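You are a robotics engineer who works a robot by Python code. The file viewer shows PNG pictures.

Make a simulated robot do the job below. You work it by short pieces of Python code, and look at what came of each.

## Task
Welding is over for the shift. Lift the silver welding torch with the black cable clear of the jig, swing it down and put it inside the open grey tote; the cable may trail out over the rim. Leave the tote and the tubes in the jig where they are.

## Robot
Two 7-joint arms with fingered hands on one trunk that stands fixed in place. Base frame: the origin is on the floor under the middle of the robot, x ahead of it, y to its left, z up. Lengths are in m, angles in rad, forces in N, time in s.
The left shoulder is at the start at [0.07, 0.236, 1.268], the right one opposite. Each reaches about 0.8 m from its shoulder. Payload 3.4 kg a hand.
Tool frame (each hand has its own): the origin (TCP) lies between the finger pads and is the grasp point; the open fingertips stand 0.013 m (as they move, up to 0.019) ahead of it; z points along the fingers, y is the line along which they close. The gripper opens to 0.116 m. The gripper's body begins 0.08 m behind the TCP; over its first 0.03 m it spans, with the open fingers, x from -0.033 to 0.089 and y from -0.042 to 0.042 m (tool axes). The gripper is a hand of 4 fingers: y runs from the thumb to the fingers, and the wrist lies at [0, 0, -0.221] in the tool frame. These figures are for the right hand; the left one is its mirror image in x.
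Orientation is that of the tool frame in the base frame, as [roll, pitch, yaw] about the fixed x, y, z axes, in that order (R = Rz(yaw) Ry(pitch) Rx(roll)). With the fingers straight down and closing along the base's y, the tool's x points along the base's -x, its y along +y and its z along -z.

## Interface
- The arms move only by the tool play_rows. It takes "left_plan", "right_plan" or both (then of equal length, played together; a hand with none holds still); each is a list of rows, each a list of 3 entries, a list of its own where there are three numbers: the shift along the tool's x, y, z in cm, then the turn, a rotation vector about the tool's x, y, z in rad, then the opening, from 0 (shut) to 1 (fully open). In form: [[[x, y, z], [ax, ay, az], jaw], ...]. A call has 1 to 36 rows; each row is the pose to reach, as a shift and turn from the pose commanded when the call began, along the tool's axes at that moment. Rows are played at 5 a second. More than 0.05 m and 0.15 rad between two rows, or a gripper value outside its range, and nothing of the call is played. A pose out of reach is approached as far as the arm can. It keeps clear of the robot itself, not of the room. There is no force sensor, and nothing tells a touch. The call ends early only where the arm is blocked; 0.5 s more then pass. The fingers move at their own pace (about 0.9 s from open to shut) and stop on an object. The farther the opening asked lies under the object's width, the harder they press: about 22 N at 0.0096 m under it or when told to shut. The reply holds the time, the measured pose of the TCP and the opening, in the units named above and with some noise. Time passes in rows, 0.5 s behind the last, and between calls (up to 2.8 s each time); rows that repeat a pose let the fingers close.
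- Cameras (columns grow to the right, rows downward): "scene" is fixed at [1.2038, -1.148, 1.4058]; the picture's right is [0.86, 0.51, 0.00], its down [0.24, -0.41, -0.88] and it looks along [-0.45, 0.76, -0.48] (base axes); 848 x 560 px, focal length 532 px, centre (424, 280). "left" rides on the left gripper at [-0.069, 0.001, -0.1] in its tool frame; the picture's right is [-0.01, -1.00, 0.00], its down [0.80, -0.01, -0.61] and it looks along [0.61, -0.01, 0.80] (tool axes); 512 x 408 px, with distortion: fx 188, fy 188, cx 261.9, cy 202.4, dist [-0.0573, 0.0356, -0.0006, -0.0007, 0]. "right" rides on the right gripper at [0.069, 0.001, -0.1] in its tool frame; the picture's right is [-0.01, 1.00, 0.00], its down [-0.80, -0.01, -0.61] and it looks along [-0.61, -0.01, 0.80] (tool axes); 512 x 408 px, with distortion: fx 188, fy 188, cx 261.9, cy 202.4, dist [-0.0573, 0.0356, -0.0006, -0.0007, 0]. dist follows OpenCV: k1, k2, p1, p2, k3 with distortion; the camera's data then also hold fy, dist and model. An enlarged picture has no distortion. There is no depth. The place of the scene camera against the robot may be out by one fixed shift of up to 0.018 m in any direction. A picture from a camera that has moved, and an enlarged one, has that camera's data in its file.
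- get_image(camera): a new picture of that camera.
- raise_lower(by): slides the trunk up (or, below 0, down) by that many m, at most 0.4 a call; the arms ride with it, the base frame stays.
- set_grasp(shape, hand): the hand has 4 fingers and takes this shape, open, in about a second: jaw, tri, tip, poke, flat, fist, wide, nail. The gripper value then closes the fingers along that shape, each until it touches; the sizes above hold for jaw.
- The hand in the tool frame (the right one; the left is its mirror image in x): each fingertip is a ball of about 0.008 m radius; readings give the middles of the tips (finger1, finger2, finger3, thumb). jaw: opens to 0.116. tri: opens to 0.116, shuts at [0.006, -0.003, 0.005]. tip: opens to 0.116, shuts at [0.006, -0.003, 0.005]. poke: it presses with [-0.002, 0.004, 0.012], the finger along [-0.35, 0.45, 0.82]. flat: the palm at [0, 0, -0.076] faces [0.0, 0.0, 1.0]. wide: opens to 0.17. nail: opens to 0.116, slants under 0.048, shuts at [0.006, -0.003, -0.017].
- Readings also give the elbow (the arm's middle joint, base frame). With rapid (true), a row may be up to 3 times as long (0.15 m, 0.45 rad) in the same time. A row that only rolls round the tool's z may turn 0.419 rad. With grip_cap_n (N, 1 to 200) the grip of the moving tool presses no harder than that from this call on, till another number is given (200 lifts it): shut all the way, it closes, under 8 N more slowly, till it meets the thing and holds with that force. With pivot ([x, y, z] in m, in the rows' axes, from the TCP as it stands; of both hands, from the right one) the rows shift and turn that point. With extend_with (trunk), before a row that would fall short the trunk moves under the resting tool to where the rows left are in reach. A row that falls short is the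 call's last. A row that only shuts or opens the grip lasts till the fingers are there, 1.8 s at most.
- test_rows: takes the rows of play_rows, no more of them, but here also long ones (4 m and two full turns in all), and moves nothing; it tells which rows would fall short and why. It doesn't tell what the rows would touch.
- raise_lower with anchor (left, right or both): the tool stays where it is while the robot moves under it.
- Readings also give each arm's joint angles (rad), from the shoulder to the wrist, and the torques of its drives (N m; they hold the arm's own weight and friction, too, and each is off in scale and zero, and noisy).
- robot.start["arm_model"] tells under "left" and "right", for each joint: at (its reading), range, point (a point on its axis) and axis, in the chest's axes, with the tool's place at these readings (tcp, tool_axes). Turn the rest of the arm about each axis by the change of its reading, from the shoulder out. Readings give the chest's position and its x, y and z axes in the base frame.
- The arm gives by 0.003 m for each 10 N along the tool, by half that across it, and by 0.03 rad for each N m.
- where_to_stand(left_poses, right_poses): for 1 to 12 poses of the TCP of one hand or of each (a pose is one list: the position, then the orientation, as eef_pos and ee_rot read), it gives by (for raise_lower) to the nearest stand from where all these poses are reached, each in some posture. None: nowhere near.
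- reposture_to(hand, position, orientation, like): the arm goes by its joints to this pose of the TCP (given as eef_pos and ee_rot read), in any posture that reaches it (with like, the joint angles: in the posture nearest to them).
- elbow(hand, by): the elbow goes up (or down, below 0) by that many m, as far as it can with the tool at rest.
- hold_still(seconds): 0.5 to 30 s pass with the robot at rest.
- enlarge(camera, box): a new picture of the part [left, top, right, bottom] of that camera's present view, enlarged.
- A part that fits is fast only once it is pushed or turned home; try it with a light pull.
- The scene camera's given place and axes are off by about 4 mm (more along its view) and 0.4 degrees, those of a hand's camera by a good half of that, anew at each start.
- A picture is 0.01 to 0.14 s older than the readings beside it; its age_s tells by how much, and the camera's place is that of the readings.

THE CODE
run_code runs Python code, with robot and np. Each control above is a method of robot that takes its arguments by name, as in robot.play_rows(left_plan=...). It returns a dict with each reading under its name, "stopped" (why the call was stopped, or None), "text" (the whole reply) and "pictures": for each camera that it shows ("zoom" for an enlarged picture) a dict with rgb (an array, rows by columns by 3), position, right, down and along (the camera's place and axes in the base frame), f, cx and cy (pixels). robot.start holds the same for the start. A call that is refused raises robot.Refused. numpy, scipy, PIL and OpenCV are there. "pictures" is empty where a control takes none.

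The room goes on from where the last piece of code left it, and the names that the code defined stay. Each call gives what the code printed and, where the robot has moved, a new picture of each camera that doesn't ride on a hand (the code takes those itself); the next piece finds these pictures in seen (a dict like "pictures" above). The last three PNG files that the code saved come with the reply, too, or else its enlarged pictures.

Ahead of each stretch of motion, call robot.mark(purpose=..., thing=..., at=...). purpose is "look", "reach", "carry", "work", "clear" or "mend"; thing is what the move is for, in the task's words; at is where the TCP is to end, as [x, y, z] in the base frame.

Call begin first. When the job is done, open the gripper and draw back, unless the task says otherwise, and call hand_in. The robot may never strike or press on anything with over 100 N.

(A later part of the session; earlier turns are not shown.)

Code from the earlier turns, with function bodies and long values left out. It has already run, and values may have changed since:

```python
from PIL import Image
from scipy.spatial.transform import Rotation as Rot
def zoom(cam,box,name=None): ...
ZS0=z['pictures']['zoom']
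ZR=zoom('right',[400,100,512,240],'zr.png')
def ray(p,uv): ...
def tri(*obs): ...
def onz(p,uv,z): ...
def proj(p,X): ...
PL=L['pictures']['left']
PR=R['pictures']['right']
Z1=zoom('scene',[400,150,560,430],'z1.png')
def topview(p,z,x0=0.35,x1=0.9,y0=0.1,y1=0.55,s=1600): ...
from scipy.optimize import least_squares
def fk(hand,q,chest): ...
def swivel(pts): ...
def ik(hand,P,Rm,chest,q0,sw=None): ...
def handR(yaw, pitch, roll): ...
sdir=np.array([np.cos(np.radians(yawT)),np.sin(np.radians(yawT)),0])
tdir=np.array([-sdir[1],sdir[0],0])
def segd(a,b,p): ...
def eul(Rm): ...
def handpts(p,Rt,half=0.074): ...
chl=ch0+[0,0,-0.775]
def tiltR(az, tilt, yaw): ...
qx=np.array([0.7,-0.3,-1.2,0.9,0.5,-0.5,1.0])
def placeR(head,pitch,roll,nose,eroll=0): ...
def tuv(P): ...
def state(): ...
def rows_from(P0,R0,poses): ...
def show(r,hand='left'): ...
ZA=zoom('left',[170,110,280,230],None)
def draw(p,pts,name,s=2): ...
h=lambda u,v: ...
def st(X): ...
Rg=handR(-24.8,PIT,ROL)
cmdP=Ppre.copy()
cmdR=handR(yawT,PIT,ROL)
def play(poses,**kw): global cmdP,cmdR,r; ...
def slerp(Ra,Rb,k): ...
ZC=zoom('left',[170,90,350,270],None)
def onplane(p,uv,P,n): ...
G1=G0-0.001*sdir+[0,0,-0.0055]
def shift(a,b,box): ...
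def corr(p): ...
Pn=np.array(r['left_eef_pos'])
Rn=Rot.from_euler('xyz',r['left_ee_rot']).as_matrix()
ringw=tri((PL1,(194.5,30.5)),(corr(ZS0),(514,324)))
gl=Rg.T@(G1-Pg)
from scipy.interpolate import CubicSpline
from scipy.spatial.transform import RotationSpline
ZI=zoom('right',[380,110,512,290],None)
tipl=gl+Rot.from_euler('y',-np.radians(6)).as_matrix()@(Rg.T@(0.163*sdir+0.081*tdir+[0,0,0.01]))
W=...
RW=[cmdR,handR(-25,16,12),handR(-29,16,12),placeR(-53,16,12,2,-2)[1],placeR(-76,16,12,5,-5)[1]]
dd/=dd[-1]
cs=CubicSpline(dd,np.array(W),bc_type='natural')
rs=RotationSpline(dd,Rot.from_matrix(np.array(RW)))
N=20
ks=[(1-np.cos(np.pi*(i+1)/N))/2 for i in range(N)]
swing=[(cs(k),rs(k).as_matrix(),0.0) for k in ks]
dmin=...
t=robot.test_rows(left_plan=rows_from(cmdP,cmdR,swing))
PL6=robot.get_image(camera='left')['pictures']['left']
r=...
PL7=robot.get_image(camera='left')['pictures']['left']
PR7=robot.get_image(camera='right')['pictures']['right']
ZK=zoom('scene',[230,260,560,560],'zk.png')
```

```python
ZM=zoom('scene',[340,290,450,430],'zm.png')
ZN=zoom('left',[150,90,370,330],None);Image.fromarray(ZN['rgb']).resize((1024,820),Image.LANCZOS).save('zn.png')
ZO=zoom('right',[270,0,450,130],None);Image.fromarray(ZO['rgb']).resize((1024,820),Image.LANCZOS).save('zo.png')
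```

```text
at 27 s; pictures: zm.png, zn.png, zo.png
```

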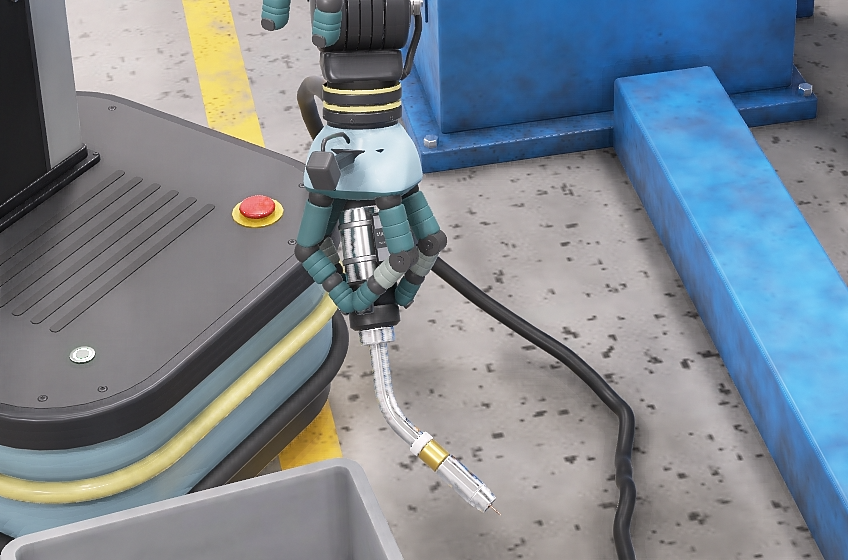

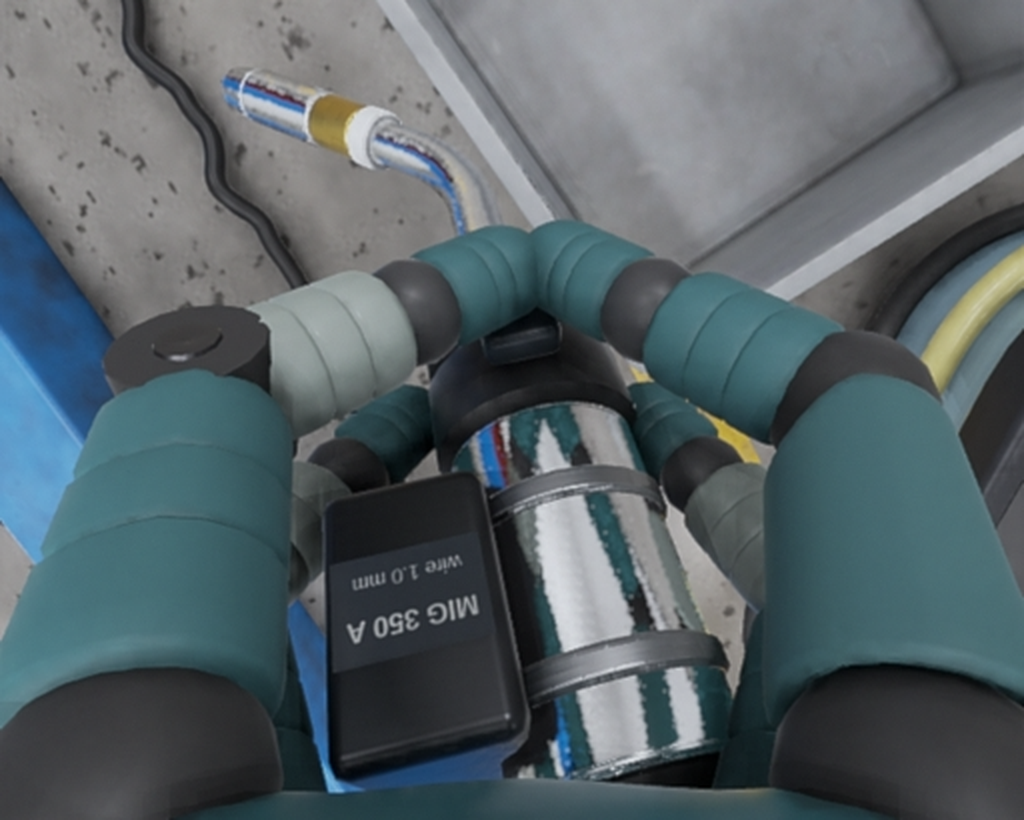

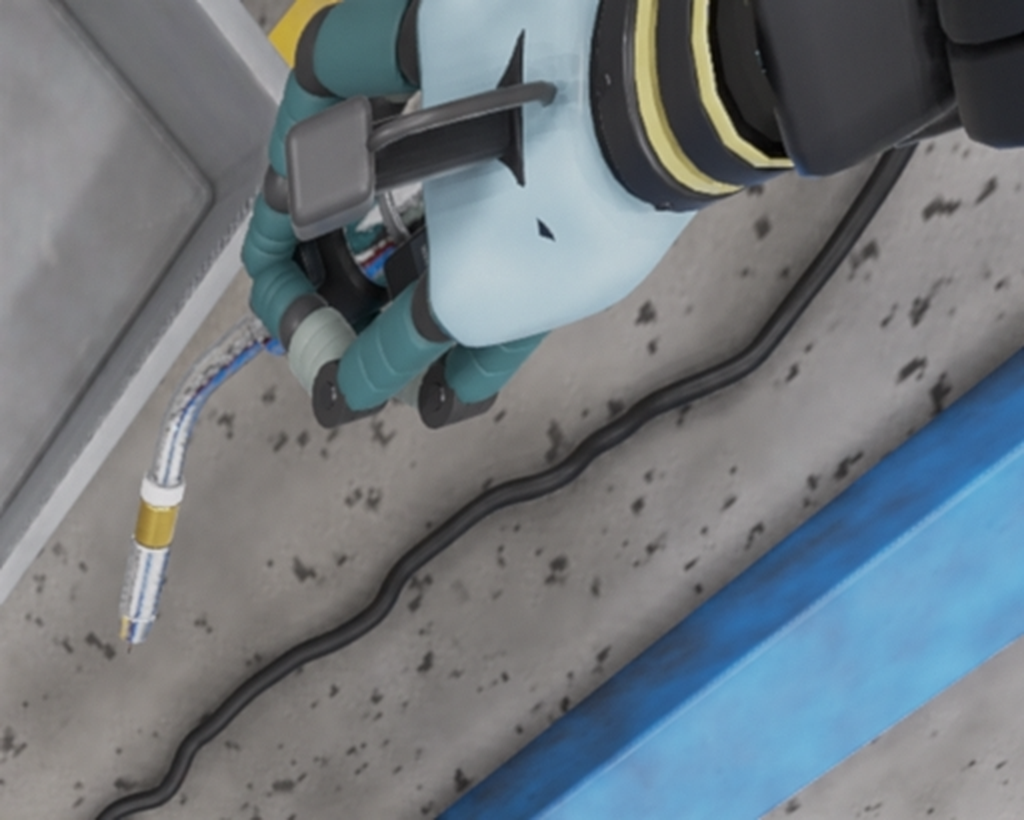

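```python
Pn=np.array(r['left_eef_pos']);Rn=Rot.from_euler('xyz',r['left_ee_rot']).as_matrix()
tips=np.array(r['left_fingertips'])
print('tips px',proj(ZM,Pn+tips@Rn.T).round(),proj(ZO,Pn+tips@Rn.T).round()*2)
out={}
for nm,obs in dict(
 tip=[(ZN,h(228,88)),(ZO,h(135,640))],
 tip3=[(ZN,h(228,88)),(ZO,h(135,640)),(corr(ZM),(490,503))],
 white=[(ZN,h(372,136)),(ZO,h(163,492))],
 white3=[(ZN,h(372,136)),(ZO,h(163,492)),(corr(ZM),(422,444))],
 button=[(ZN,h(520,330)),(ZO,h(305,262))],
 band1=[(ZN,h(575,478)),(corr(ZM),(357,258))],
 band2=[(ZN,h(630,648)),(corr(ZM),(355,224))],
 ).items():
    X,res=tri(*obs);out[nm]=X;print(nm,X,(Rn.T@(X-Pn)).round(4),res)
print('cable touch',tri((corr(ZM),(627,415)),(ZO,h(750,360))))
hh=lambda u,v:h(u,v)
print('A',tri((PL7,hh(941,180)),(corr(ZK),(228,313))))
print('C',tri((PL7,hh(326,5)),(PR7,hh(487,264)),(corr(ZK),(463,433))))
print('D',tri((PR7,hh(338,153)),(corr(ZK),(268,497))))
print('floorB',tri((ZO,hh(213,196)),(corr(ZK),(390,346))))
print('floorC',tri((PL7,hh(427,106)),(PR7,hh(492,236))))
print('B',onz(corr(ZK),(392,272),0.18))
print('floorA',onz(PL7,hh(781,228),0.005),'floorD',onz(PR7,hh(380,149),0.005))
```

```text
tips px [[359. 309.]
 [401. 304.]
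 [342. 301.]
 [346. 310.]] [[264. 292.]
 [354. 340.]
 [338. 158.]
 [254. 258.]]
tip [ 0.5543 -0.1325  0.294 ] [-0.016  0.103  0.141] [0.0021, 0.0021]
tip3 [ 0.5563 -0.1326  0.2874] [-0.0142  0.1041  0.1475] [0.002, 0.0031, 0.0016]
white [ 0.4906 -0.1303  0.3214] [-0.0108  0.0458  0.1021] [0.0026, 0.0026]
white3 [ 0.4926 -0.1296  0.3129] [-0.0076  0.0469  0.1102] [0.0029, 0.003, 0.0006]
button [ 0.4231 -0.1079  0.4226] [-0.0124 -0.0011 -0.0124] [0.0021, 0.0021]
band1 [ 0.4076 -0.0879  0.4263] [ 0.0077 -0.0103 -0.0252] [0.0014, 0.0014]
band2 [ 0.3922 -0.0681  0.4396] [ 0.0243 -0.0184 -0.0468] [0.0018, 0.0018]
cable touch (array([0.4437, 0.2965, 0.0048]), [0.0008, 0.0008])
A (array([ 0.1858, -0.2806,  0.1805]), [0.0037, 0.0037])
C (array([ 0.6621, -0.2875,  0.1793]), [0.0006, 0.0019, 0.0023])
D (array([ 0.4857, -0.5129,  0.1741]), [0.0024, 0.0024])
floorB (array([ 0.363 , -0.0616, -0.0008]), [0.0001, 0.0001])
floorC (array([ 0.6448, -0.2919,  0.0246]), [0.0035, 0.0035])
B [ 0.3718 -0.0545  0.18  ]
floorA [ 0.1959 -0.2773  0.005 ] floorD [ 0.49   -0.4988  0.005 ]
at 27 s; pictures: none, as the robot has not moved
```

```python
Mfi=tri((ZC,h(445,543)),(ZA,h(415,480)))[0];Mri=tri((ZC,h(443,697)),(ZA,h(425,678)))[0];Mro=tri((ZC,h(337,693)),(ZA,h(308,672)))[0];Mfo=tri((ZC,h(333,545)),(ZA,h(285,472)))[0]
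tip0=tri((ZR,(308,310)),(corr(ZS0),(652,323)))[0]
R00=np.stack([sdir,tdir,[0,0,1]],1)
model=dict(white=ringw[0],tip=tip0,button=np.array([0.5783,0.3152,0.946]),Mfi=Mfi,Mri=Mri,Mro=Mro,Mfo=Mfo,collar=np.array([0.6095,0.304,0.9225]),cone=np.array([0.4924,0.357,0.919]))
model={k:R00.T@(v-G1) for k,v in model.items()};print({k:v.round(3) for k,v in model.items()})
obs=[('white',ZN,h(372,136)),('tip',ZN,h(228,88)),('Mfi',ZN,h(476,480)),('Mfo',ZN,h(328,505)),('Mri',ZN,h(520,722)),('Mro',ZN,h(338,770)),('white',ZO,h(163,492)),('tip',ZO,h(135,640)),('white',corr(ZM),(422,444)),('tip',corr(ZM),(490,503)),('collar',corr(ZM),(378,339))]
def fitpose(obs,x0):
    def f(x):
        Rm=Rot.from_rotvec(x[3:]).as_matrix();res=[]
        for k,p,uv in obs:
            o,d=ray(p,uv);X=x[:3]+Rm@model[k]-o;res+=list(np.cross(X,d)/max(0.3,np.linalg.norm(X))**0.5)
        return res
    s=least_squares(f,x0);return s.x[:3],Rot.from_rotvec(s.x[3:]).as_matrix(),np.abs(s.fun).max()
Gt,Rt2,e=fitpose(obs,np.r_[0.42,-0.09,0.4,(Rot.from_euler('z',-1.0)*Rot.from_euler('y',0.8)).as_rotvec()])
print(Gt,np.degrees(Rot.from_matrix(Rt2).as_euler('xyz')),e)
gh=Rn.T@(Gt-Pn);Rh=Rn.T@Rt2;print('in hand',gh.round(4),Rh.round(2),'cone',(gh+Rh@model['cone']).round(3),Gt+Rt2@model['cone'])
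# cable
cs_=[(437,265),(500,312),(560,352),(600,388)]
cr=[h(868,30),h(845,62),h(822,93),h(800,115)]
for a in cs_:
    best=min(((tri((corr(ZM),a),(PR7,tuple(np.array(cr[i])*(1-k)+np.array(cr[i+1])*k)))) for i in range(3) for k in np.linspace(0,1,21)),key=lambda x:x[1][0]);print(a,best)
for zz in (0.4,0.45,0.5,0.55): print(onz(corr(ZM),(305,90),zz))
```

```text
{'white': array([0.112, 0.021, 0.006]), 'tip': array([0.159, 0.074, 0.012]), 'button': array([-0.003, -0.002,  0.024]), 'Mfi': array([-0.031,  0.011,  0.021]), 'Mri': array([-0.069,  0.015,  0.017]), 'Mro': array([-0.07 ,  0.038,  0.018]), 'Mfo': array([-0.028,  0.03 ,  0.031]), 'collar': array([0.03 , 0.   , 0.001]), 'cone': array([-0.099,  0.001, -0.003])}
[ 0.42148455 -0.08589072  0.38691321] [ 16.99387688  49.62414568 -46.16724626] 0.008568569364196673
in hand [ 0.0206 -0.0012  0.0136] [[-0.25  0.22 -0.94]
 [ 0.22  0.96  0.17]
 [ 0.94 -0.16 -0.29]] cone [ 0.048 -0.022 -0.079] [ 0.37738988 -0.03744055  0.4607157 ]
(437, 265) (array([0.3674, 0.1302, 0.2864]), [0.0317, 0.0317])
(500, 312) (array([0.3568, 0.2298, 0.1538]), [0.0185, 0.0185])
(560, 352) (array([0.3484, 0.3318, 0.0205]), [0.0028, 0.0028])
(600, 388) (array([ 0.3857,  0.3443, -0.0211]), [0.0001, 0.0001])
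[0.2043 0.1214 0.4   ]
[0.254  0.0583 0.45  ]
[ 0.3037 -0.0048  0.5   ]
[ 0.3534 -0.0679  0.55  ]
at 27 s; pictures: none, as the robot has not moved
```

```python
cmdP=np.array([0.425,-0.10,0.405])
down=0.335
for head,nose,er,xy in [(-86,10,-5,(0.405,-0.245)),(-86,12,-5,(0.405,-0.255)),(-86,15,-5,(0.405,-0.265)),(-86,18,-5,(0.405,-0.275))]:
    Rp=placeR(head,16,12,nose,er)[1]
    P=np.array([*xy,0.045])
    Rtt=Rp@Rh;tipw=P+Rp@gh+Rtt@model['tip']
    k=(0.18-P[2])/(-Rp[2,2])
    q,e=ik('left',P,Rp,chl,qx,np.radians(65));pts=fk('left',q,chl)[2]
    t=robot.test_rows(left_plan=rows_from(cmdP,cmdR,[(P+[0,0,down+0.03],Rp,0),(P+[0,0,down],Rp,0)]))
    print(head,nose,xy,'torch',np.degrees(Rot.from_matrix(Rtt).as_euler('xyz')).round(),'tip',tuv(tipw).round(3),(tipw[2]-P[2]).round(3),'grip',tuv(P+Rp@gh).round(3),'hand@rim',tuv(P-k*Rp[:,2]).round(3),round(e,3),q.round(2),pts[3].round(3),t['text'][:120])
```

```text
-86 10 (0.405, -0.245) torch [ 13.  45. -59.] tip [0.104 0.045] -0.113 grip [-0.045  0.026] hand@rim [-0.095  0.053] 0.0 [ 0.92 -0.34 -1.64  0.83  0.97 -0.82  1.35] [0.266 0.118 0.342] left hand would fall short: row 2 (row 2: the arm would meet the robot's body; short by 0.01 m and 0.0 rad; the last pos
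-86 12 (0.405, -0.255) torch [ 12.  43. -60.] tip [0.113 0.034] -0.111 grip [-0.038  0.018] hand@rim [-0.093  0.049] 0.0 [ 0.91 -0.37 -1.65  0.79  0.99 -0.77  1.34] [0.263 0.112 0.342] left hand would fall short: row 2 (row 2: the arm would meet the robot's body; short by 0.021 m and 0.0 rad; the last po
-86 15 (0.405, -0.265) torch [ 10.  40. -61.] tip [0.123 0.022] -0.106 grip [-0.031  0.009] hand@rim [-0.094  0.048] 0.0 [ 0.9  -0.38 -1.66  0.76  1.02 -0.71  1.32] [0.26  0.109 0.341] left hand would fall short: row 2 (row 2: the arm would meet the robot's body; short by 0.021 m and 0.0 rad; the last po
-86 18 (0.405, -0.275) torch [  9.  38. -62.] tip [0.133 0.01 ] -0.102 grip [-0.024  0.   ] hand@rim [-0.095  0.047] 0.0 [ 0.89 -0.39 -1.66  0.72  1.05 -0.64  1.29] [0.257 0.106 0.34 ] left hand would fall short: row 2 (row 2: the arm would meet the robot's body; short by 0.031 m and 0.0 rad; the last po
at 27 s; pictures: scene
```

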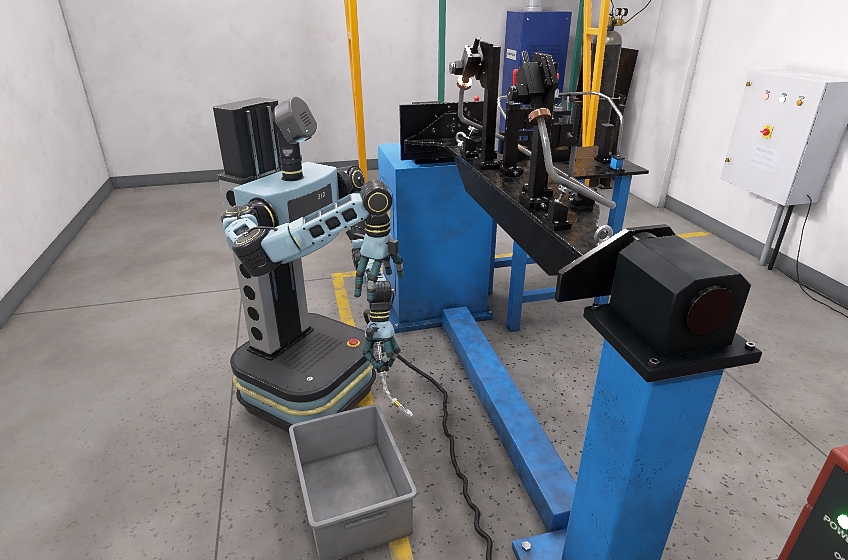

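```python
qn=np.array(r['left_joint angles']);chn=np.array(r['chest position'])
q,e=ik('left',cmdP,cmdR,chn,qn,np.radians(62));pts=fk('left',q,chn)[2];dzE=pts[3][2]-fk('left',qn,chn)[2][3][2];print(q.round(2),pts[3],dzE)
robot.mark(purpose='carry',thing='silver welding torch',at=[0.403,-0.245,0.40])
r=robot.elbow(hand='left',by=float(round(dzE,3)));show(r)
for head,nose,er,xy in [(-86,10,-5,(0.40,-0.235)),(-86,10,-5,(0.405,-0.245)),(-86,15,-5,(0.40,-0.25)),(-86,15,-5,(0.405,-0.265)),(-86,18,-5,(0.39,-0.26))]:
    Rp=placeR(head,16,12,nose,er)[1]
    P=np.array([*xy,0.04])
    t=robot.test_rows(left_plan=rows_from(cmdP,cmdR,[(P+[0,0,down+0.04],Rp,0),(P+[0,0,down+0.02],Rp,0),(P+[0,0,down],Rp,0)]))
    print(head,nose,xy,t['text'][:120])
ZK=zoom('scene',[290,220,500,480],'zk.png')
PL8=robot.get_image(camera='left')['pictures']['left']
Image.fromarray(PL8['rgb']).resize((1024,816),Image.LANCZOS).save('l8.png')
```

```text
[ 0.88  0.17 -1.48  1.48  0.77 -1.1   1.57] [0.28086445 0.25455261 0.65843611] 0.07948969775596626
stopped None t 27.9 pos [0.4243, -0.0996, 0.405] rot [3.013, 0.361, 1.787] w 0.0211
 q [ 0.867  0.176 -1.47   1.508  0.75  -1.133  1.597] elbow [0.2802, 0.2565, 0.6544] chest [ 0.003  -0.0013  0.8273] swivel 61 knob 0.582
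 tips [[-0.0179, 0.0029, -0.0007], [0.0192, 0.0245, 0.0036], [0.0187, -0.0269, 0.0058], [-0.0198, -0.0069, 0.0005]] tq [13.17, -2.84, 7.24, 4.69, -0.63, 1.14, -0.47]
-86 10 (0.4, -0.235) every row is in reach
left fingertips at the last pose, as now bent (base frame): [[0.403, -0.251, 0.385], [0.423, -0.21
-86 10 (0.405, -0.245) left hand would fall short: row 3 (row 3: the arm would meet the robot's body; short by 0.01 m and 0.0 rad; the last pos
-86 15 (0.4, -0.25) every row is in reach
left fingertips at the last pose, as now bent (base frame): [[0.403, -0.265, 0.386], [0.423, -0.23
-86 15 (0.405, -0.265) left hand would fall short: row 2, 3 (row 2: the arm would meet the robot's body; short by 0.009 m and 0.0 rad; the last
-86 18 (0.39, -0.26) every row is in reach
left fingertips at the last pose, as now bent (base frame): [[0.393, -0.275, 0.387], [0.413, -0.24
at 28 s; pictures: scene, zk.png, l8.png
```

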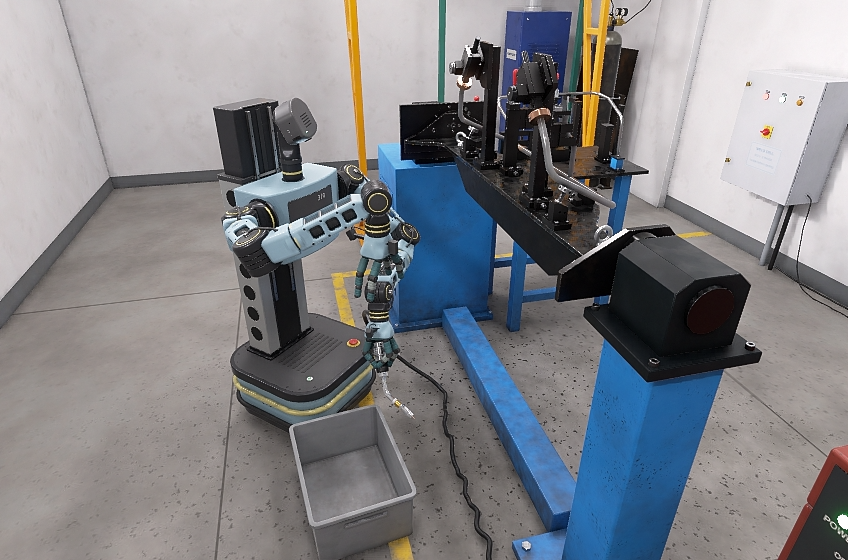

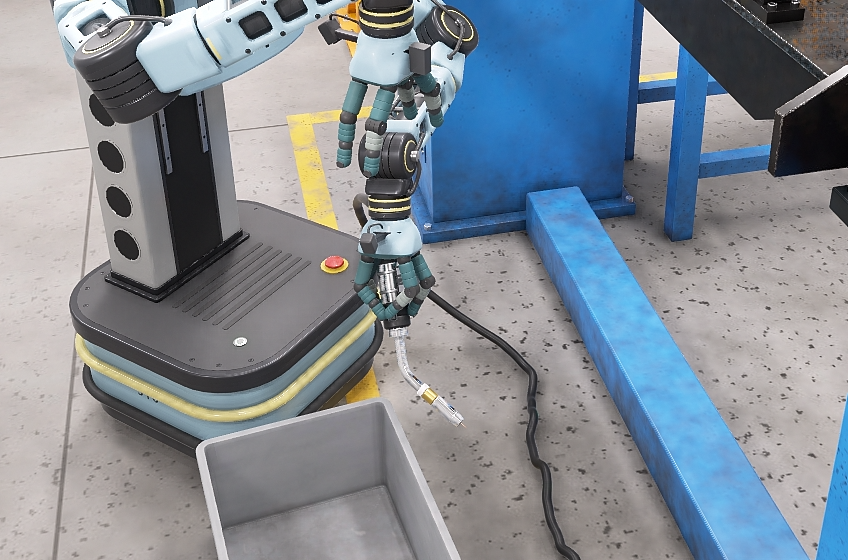

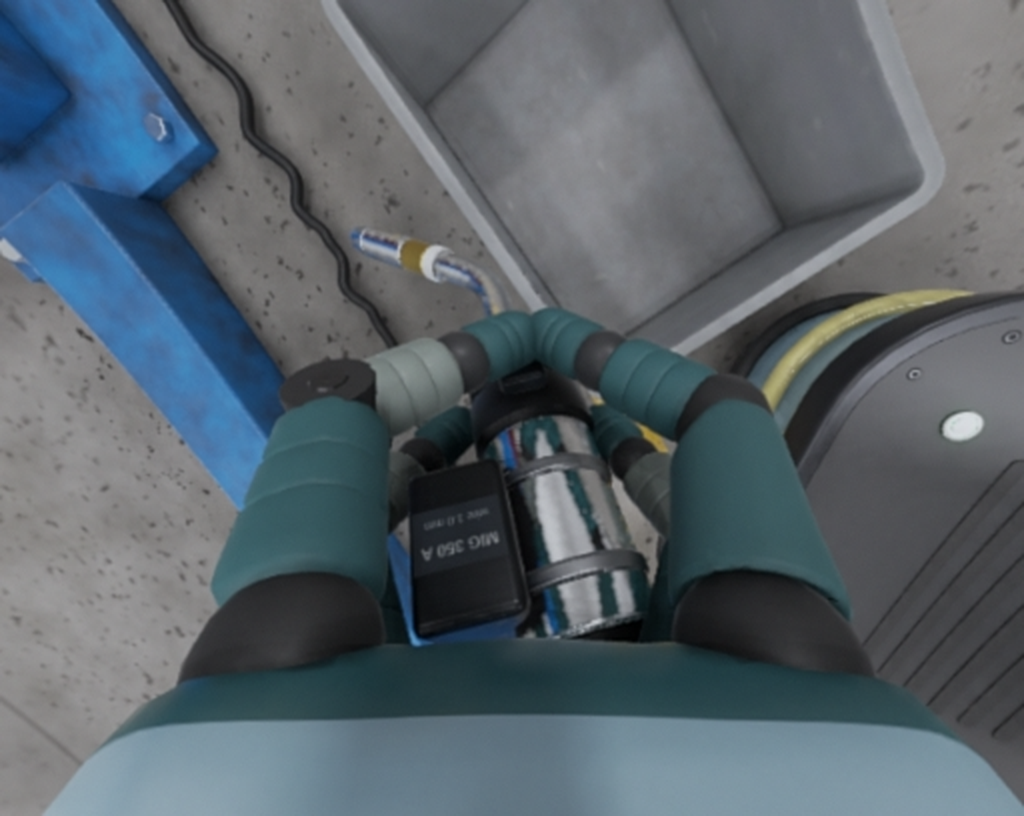

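```python
Rp=placeR(-86,16,12,15,-5)[1]
Pin=np.array([0.40,-0.25,0.39])
Pa=cmdP.copy();Ra=cmdR.copy();N=9
poses=[(Pa+(Pin-Pa)*k,slerp(Ra,Rp,k),0.0) for k in [(1-np.cos(np.pi*(i+1)/N))/2 for i in range(N)]]
robot.mark(purpose='carry',thing='silver welding torch',at=[float(x) for x in Pin])
play(poses)
def looks(tag,box=(250,280,520,560)):
    a=robot.get_image(camera='left')['pictures']['left'];b=robot.get_image(camera='right')['pictures']['right']
    Image.fromarray(a['rgb']).resize((1024,816),Image.LANCZOS).save('l%s.png'%tag)
    Image.fromarray(b['rgb']).resize((1024,816),Image.LANCZOS).save('r%s.png'%tag)
    return a,b,zoom('scene',list(box),'s%s.png'%tag)
PL9,PR9,ZS9=looks('9')
```

```text
stopped None t 30.3 pos [0.3997, -0.251, 0.3884] rot [3.01, 0.522, 1.623] w 0.0211
 q [ 0.826 -0.278 -1.506  0.953  0.808 -0.84   1.374] elbow [0.2608, 0.1327, 0.6551] chest [ 0.0033 -0.0019  0.8269] swivel 54 knob 0.624
 tips [[-0.0179, 0.0029, -0.0007], [0.0192, 0.0245, 0.0036], [0.0187, -0.0269, 0.0058], [-0.0198, -0.0069, 0.0005]] tq [12.28, -7.59, 5.5, 5.58, -0.4, 1.83, -0.35]
 cmd [ 0.4  -0.25  0.39] [3.004 0.539 1.601]
at 31 s; pictures: scene, l9.png, r9.png, s9.png
```

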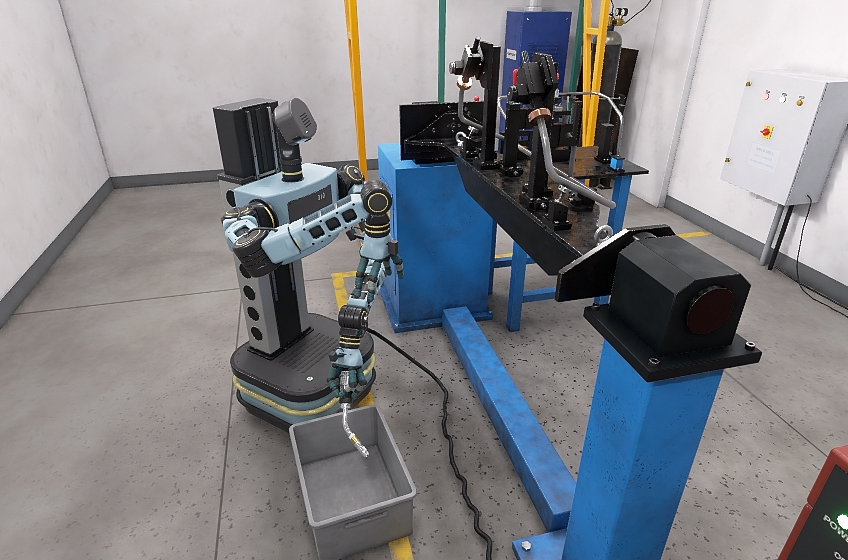

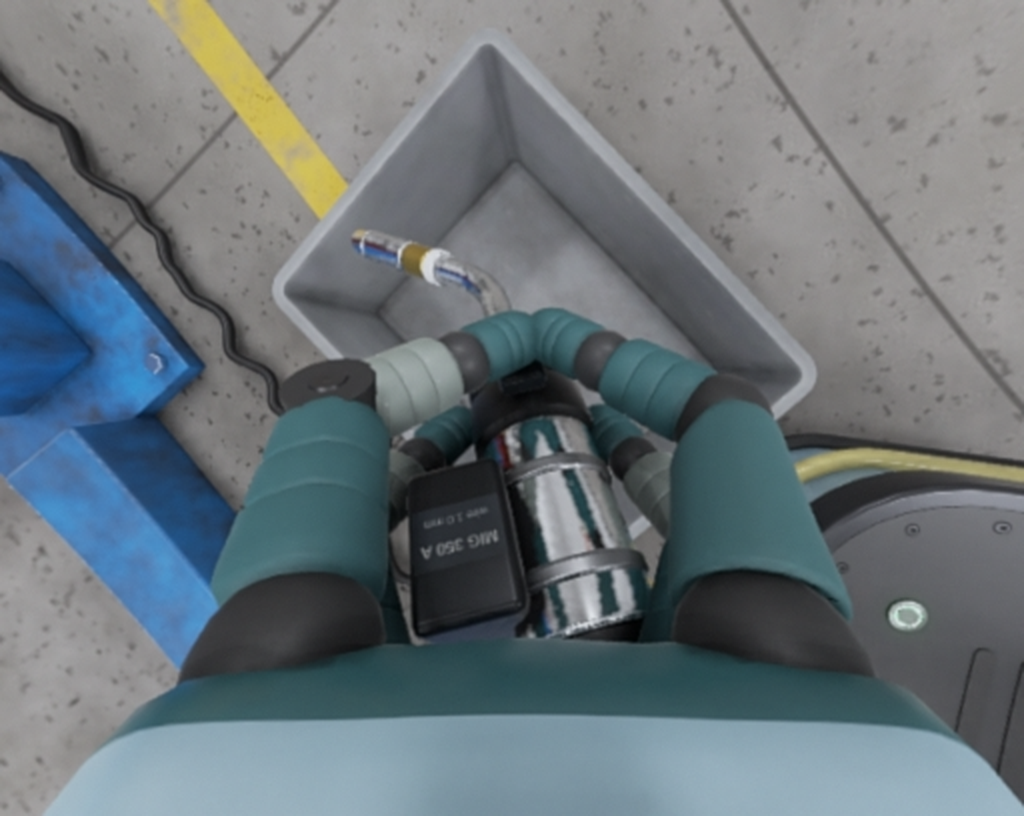

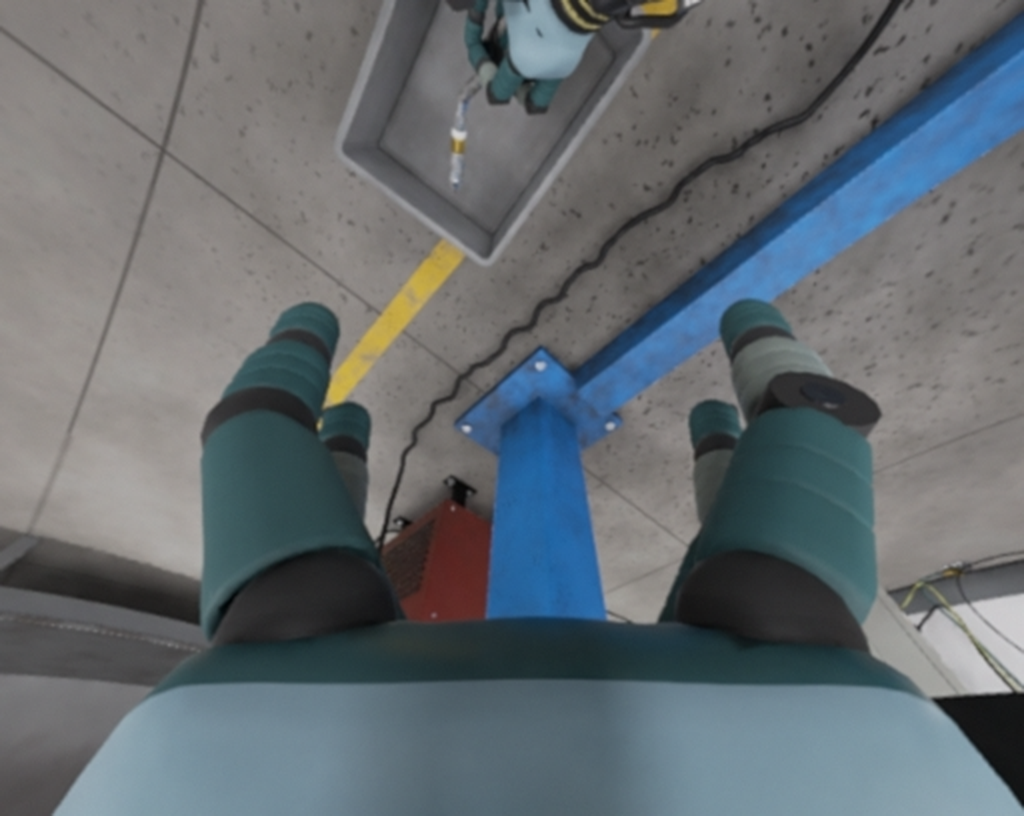

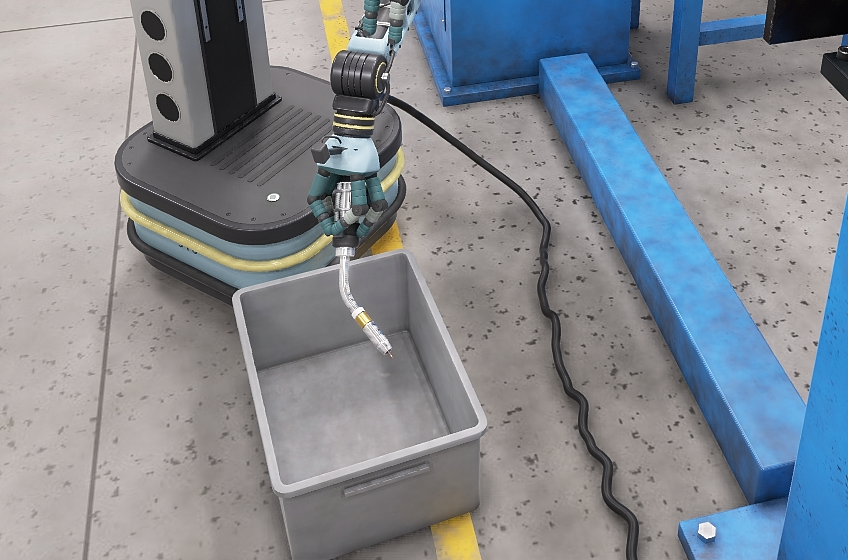

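```python
robot.mark(purpose='carry',thing='silver welding torch',at=[0.40,-0.25,0.15])
r=robot.raise_lower(by=-0.24);show(r);cmdP=cmdP+[0,0,-0.24]
print(r['trunk travel left (down, up)'],r['right_eef_pos'])
PL10,PR10,ZS10=looks('10')
```

```text
stopped None t 35.0 pos [0.3978, -0.2494, 0.1495] rot [3.023, 0.487, 1.627] w 0.0208
 q [ 0.838 -0.302 -1.508  0.922  0.827 -0.874  1.363] elbow [0.2598, 0.1274, 0.4201] chest [ 0.0011 -0.0021  0.5902] swivel 55 knob 0.84
 tips [[-0.0179, 0.0029, -0.0007], [0.0192, 0.0245, 0.0036], [0.0187, -0.0269, 0.0058], [-0.0198, -0.0069, 0.0005]] tq [10.72, -6.23, 4.9, 4.65, -0.44, 2.36, -0.41]
[-0.095, 0.845] [0.524, -0.221, 0.53]
at 36 s; pictures: scene, l10.png, r10.png, s10.png
```

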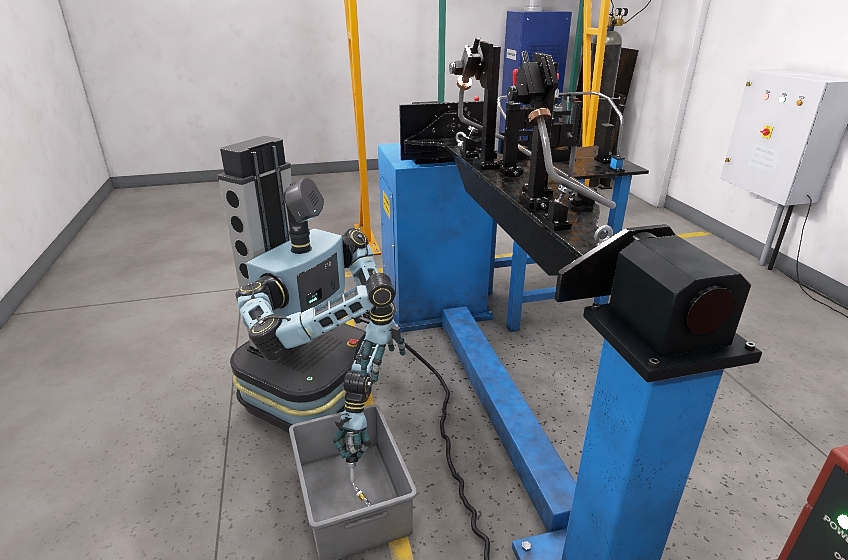

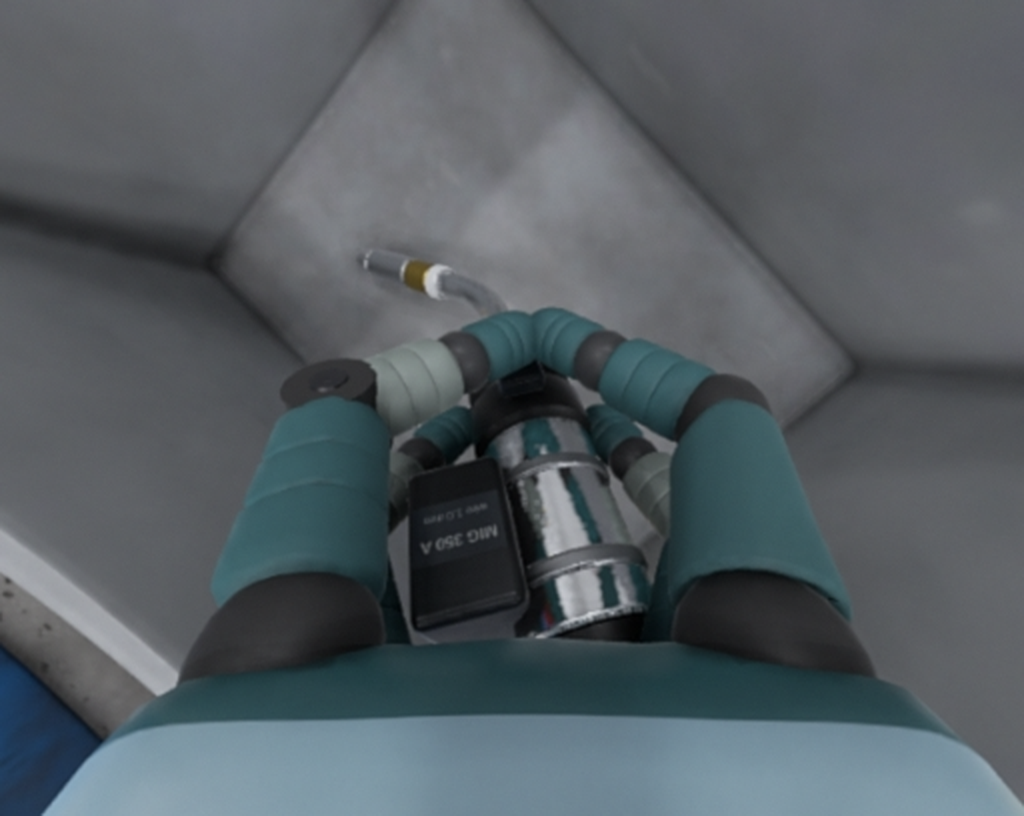

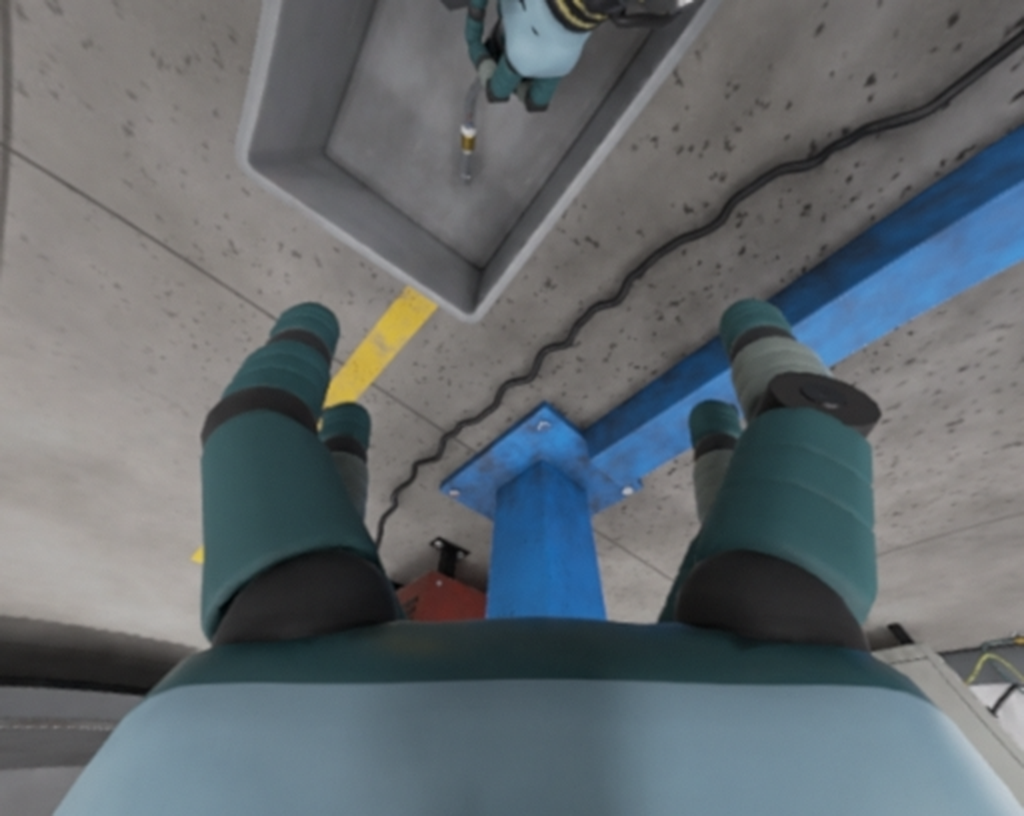

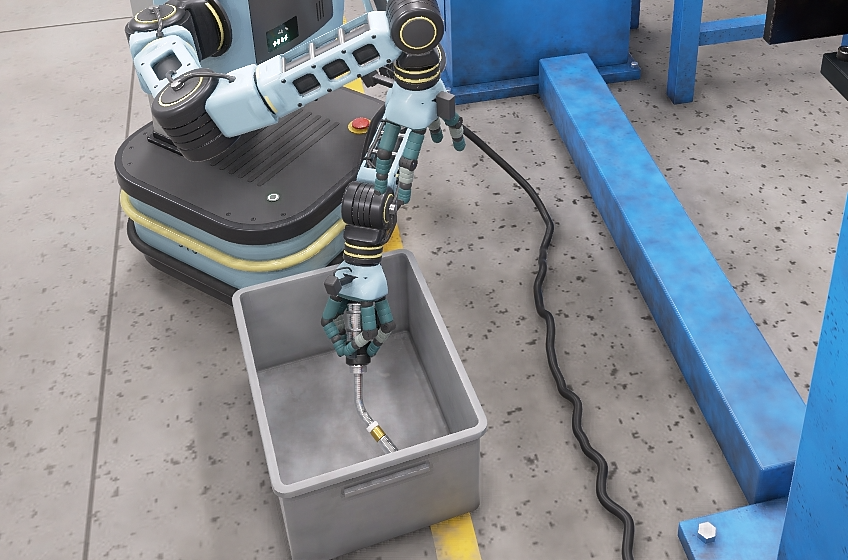

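```python
import time
ZP=zoom('scene',[320,280,470,430],'zp.png')
ZQ=zoom('right',[180,0,400,170],None);Image.fromarray(ZQ['rgb']).resize((1024,820),Image.LANCZOS).save('zq.png')
ZN2=zoom('left',[150,90,370,330],None);Image.fromarray(ZN2['rgb']).resize((1024,820),Image.LANCZOS).save('zn2.png')
Pn=np.array(r['left_eef_pos']);Rn=Rot.from_euler('xyz',r['left_ee_rot']).as_matrix()
print('tip',tri((PL10,h(364,260)),(PR10,h(466,181))),'white',tri((PL10,h(436,281)),(PR10,h(469,132))))
```

```text
tip (array([ 0.516 , -0.3008,  0.037 ]), [0.0026, 0.0026]) white (array([ 0.4604, -0.2893,  0.0599]), [0.0031, 0.0031])
at 39 s; pictures: zp.png, zq.png, zn2.png
```

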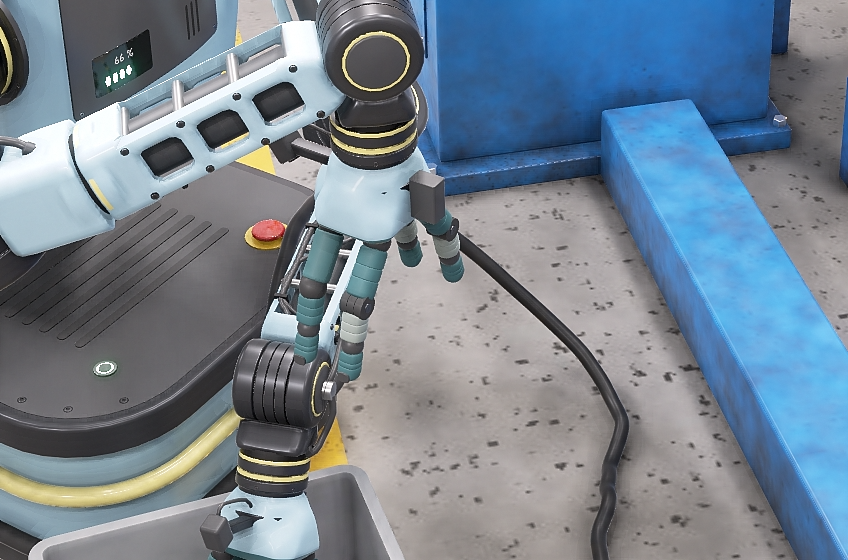

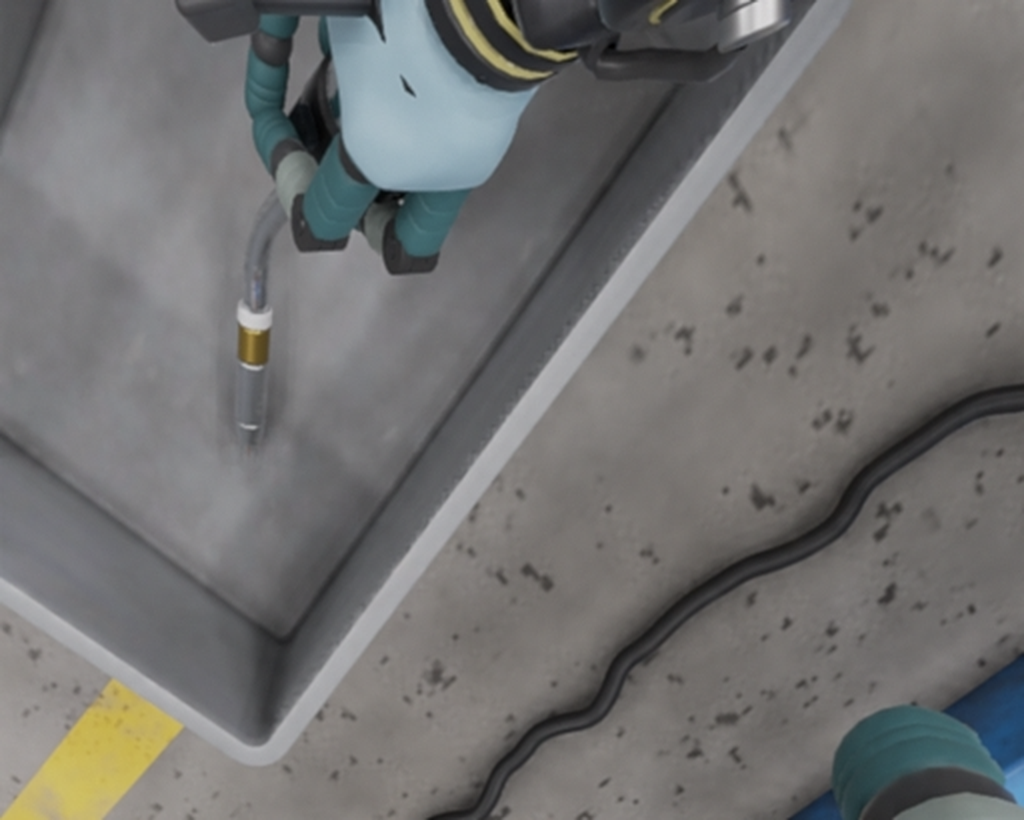

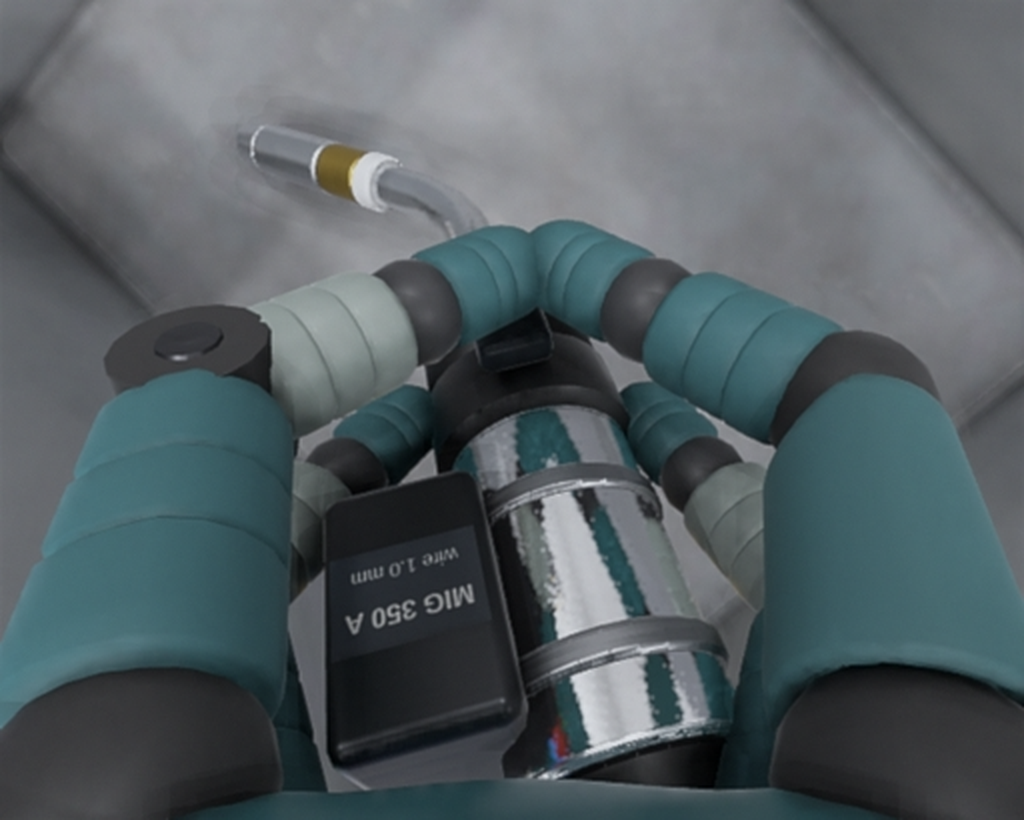

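```python
def dense(pl,n=30):
    pl=np.array(pl,float);return np.vstack([np.linspace(pl[i],pl[i+1],n,endpoint=False) for i in range(len(pl)-1)]+[pl[-1:]])
sc_c=[(412,32),(402,35),(395,42),(388,56),(385,70),(380,130),(377,200),(373,280),(370,340),(364,400),(361,440),(361,465),(364,483),(357,505),(365,530),(366,555)]
lc=dense([h(*a) for a in [(380,215),(377,240),(390,260),(410,248),(430,225),(460,198),(500,168),(520,160),(540,138),(565,125),(580,97),(610,80),(635,50)]])
rc=dense([h(*a) for a in [(1024,68),(950,82),(880,95),(800,106),(730,113),(690,130),(660,155),(630,180),(600,200)]])
for a in sc_c:
    b1=min((tri((corr(Z1),a),(PL,tuple(b))) for b in lc),key=lambda x:x[1][0])
    b2=min((tri((corr(Z1),a),(PR,tuple(b))) for b in rc),key=lambda x:x[1][0])
    print(a,b1,b2)
print([onz(PR,h(*a),0.007)[:2].round(2).tolist() for a in [(730,113),(690,130),(660,155),(630,180),(600,200),(575,228),(535,262),(500,295),(470,325),(440,358),(428,385),(420,430),(413,470)]])
import os;print(os.cpu_count())
```

```text
(412, 32) (array([0.4903, 0.3608, 0.9135]), [0.0, 0.0]) (array([0.4874, 0.2257, 0.916 ]), [0.0682, 0.0682])
(402, 35) (array([0.5081, 0.2879, 0.93  ]), [0.0, 0.0]) (array([0.4812, 0.2212, 0.9144]), [0.0606, 0.0606])
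(395, 42) (array([0.4786, 0.3245, 0.9048]), [0.0, 0.0]) (array([0.4753, 0.2251, 0.9044]), [0.0537, 0.0537])
(388, 56) (array([0.4515, 0.3559, 0.8689]), [0.0, 0.0]) (array([0.467 , 0.2391, 0.8814]), [0.0443, 0.0443])
(385, 70) (array([0.4313, 0.3868, 0.833 ]), [0.0, 0.0]) (array([0.4606, 0.2573, 0.856 ]), [0.0372, 0.0372])
(380, 130) (array([0.4009, 0.4358, 0.7027]), [0.0, 0.0]) (array([0.4363, 0.3478, 0.7344]), [0.0098, 0.0098])
(377, 200) (array([0.4272, 0.3808, 0.5938]), [0.0, 0.0]) (array([0.4268, 0.382 , 0.5933]), [0.0002, 0.0002])
(373, 280) (array([0.428 , 0.3733, 0.4339]), [0.0001, 0.0001]) (array([0.4289, 0.3723, 0.4348]), [0.0003, 0.0003])
(370, 340) (array([0.2708, 0.6761, 0.0819]), [0.0, 0.0]) (array([0.4309, 0.3646, 0.3085]), [0.0007, 0.0007])
(364, 400) (array([0.4174, 0.3713, 0.1596]), [0.0001, 0.0001]) (array([0.4331, 0.3418, 0.184 ]), [0.0003, 0.0003])
(361, 440) (array([ 0.1721,  0.8351, -0.352 ]), [0.0, 0.0]) (array([0.4356, 0.3273, 0.0976]), [0.0006, 0.0006])
(361, 465) (array([0.4313, 0.3396, 0.0249]), [0.0001, 0.0001]) (array([0.4418, 0.3195, 0.0437]), [0.0, 0.0])
(364, 483) (array([0.4965, 0.228 , 0.0889]), [0.0001, 0.0001]) (array([ 0.446 ,  0.3269, -0.0055]), [0.0002, 0.0002])
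(357, 505) (array([0.4727, 0.248 , 0.0093]), [0.0, 0.0]) (array([0.5311, 0.1365, 0.1209]), [0.0, 0.0])
(365, 530) (array([0.5145, 0.2034, 0.0011]), [0.0001, 0.0001]) (array([ 0.4877,  0.2558, -0.0533]), [0.0, 0.0])
(366, 555) (array([0.5573, 0.1261, 0.0237]), [0.0001, 0.0001]) (array([0.6135, 0.0155, 0.1437]), [0.0, 0.0])
[[0.43, 0.35], [0.47, 0.25], [0.53, 0.18], [0.59, 0.1], [0.65, 0.02], [0.73, -0.06], [0.84, -0.18], [0.95, -0.31], [1.07, -0.43], [1.21, -0.56], [1.34, -0.63], [1.59, -0.71], [1.86, -0.79]]
2
at 39 s; pictures: none, as the robot has not moved
```

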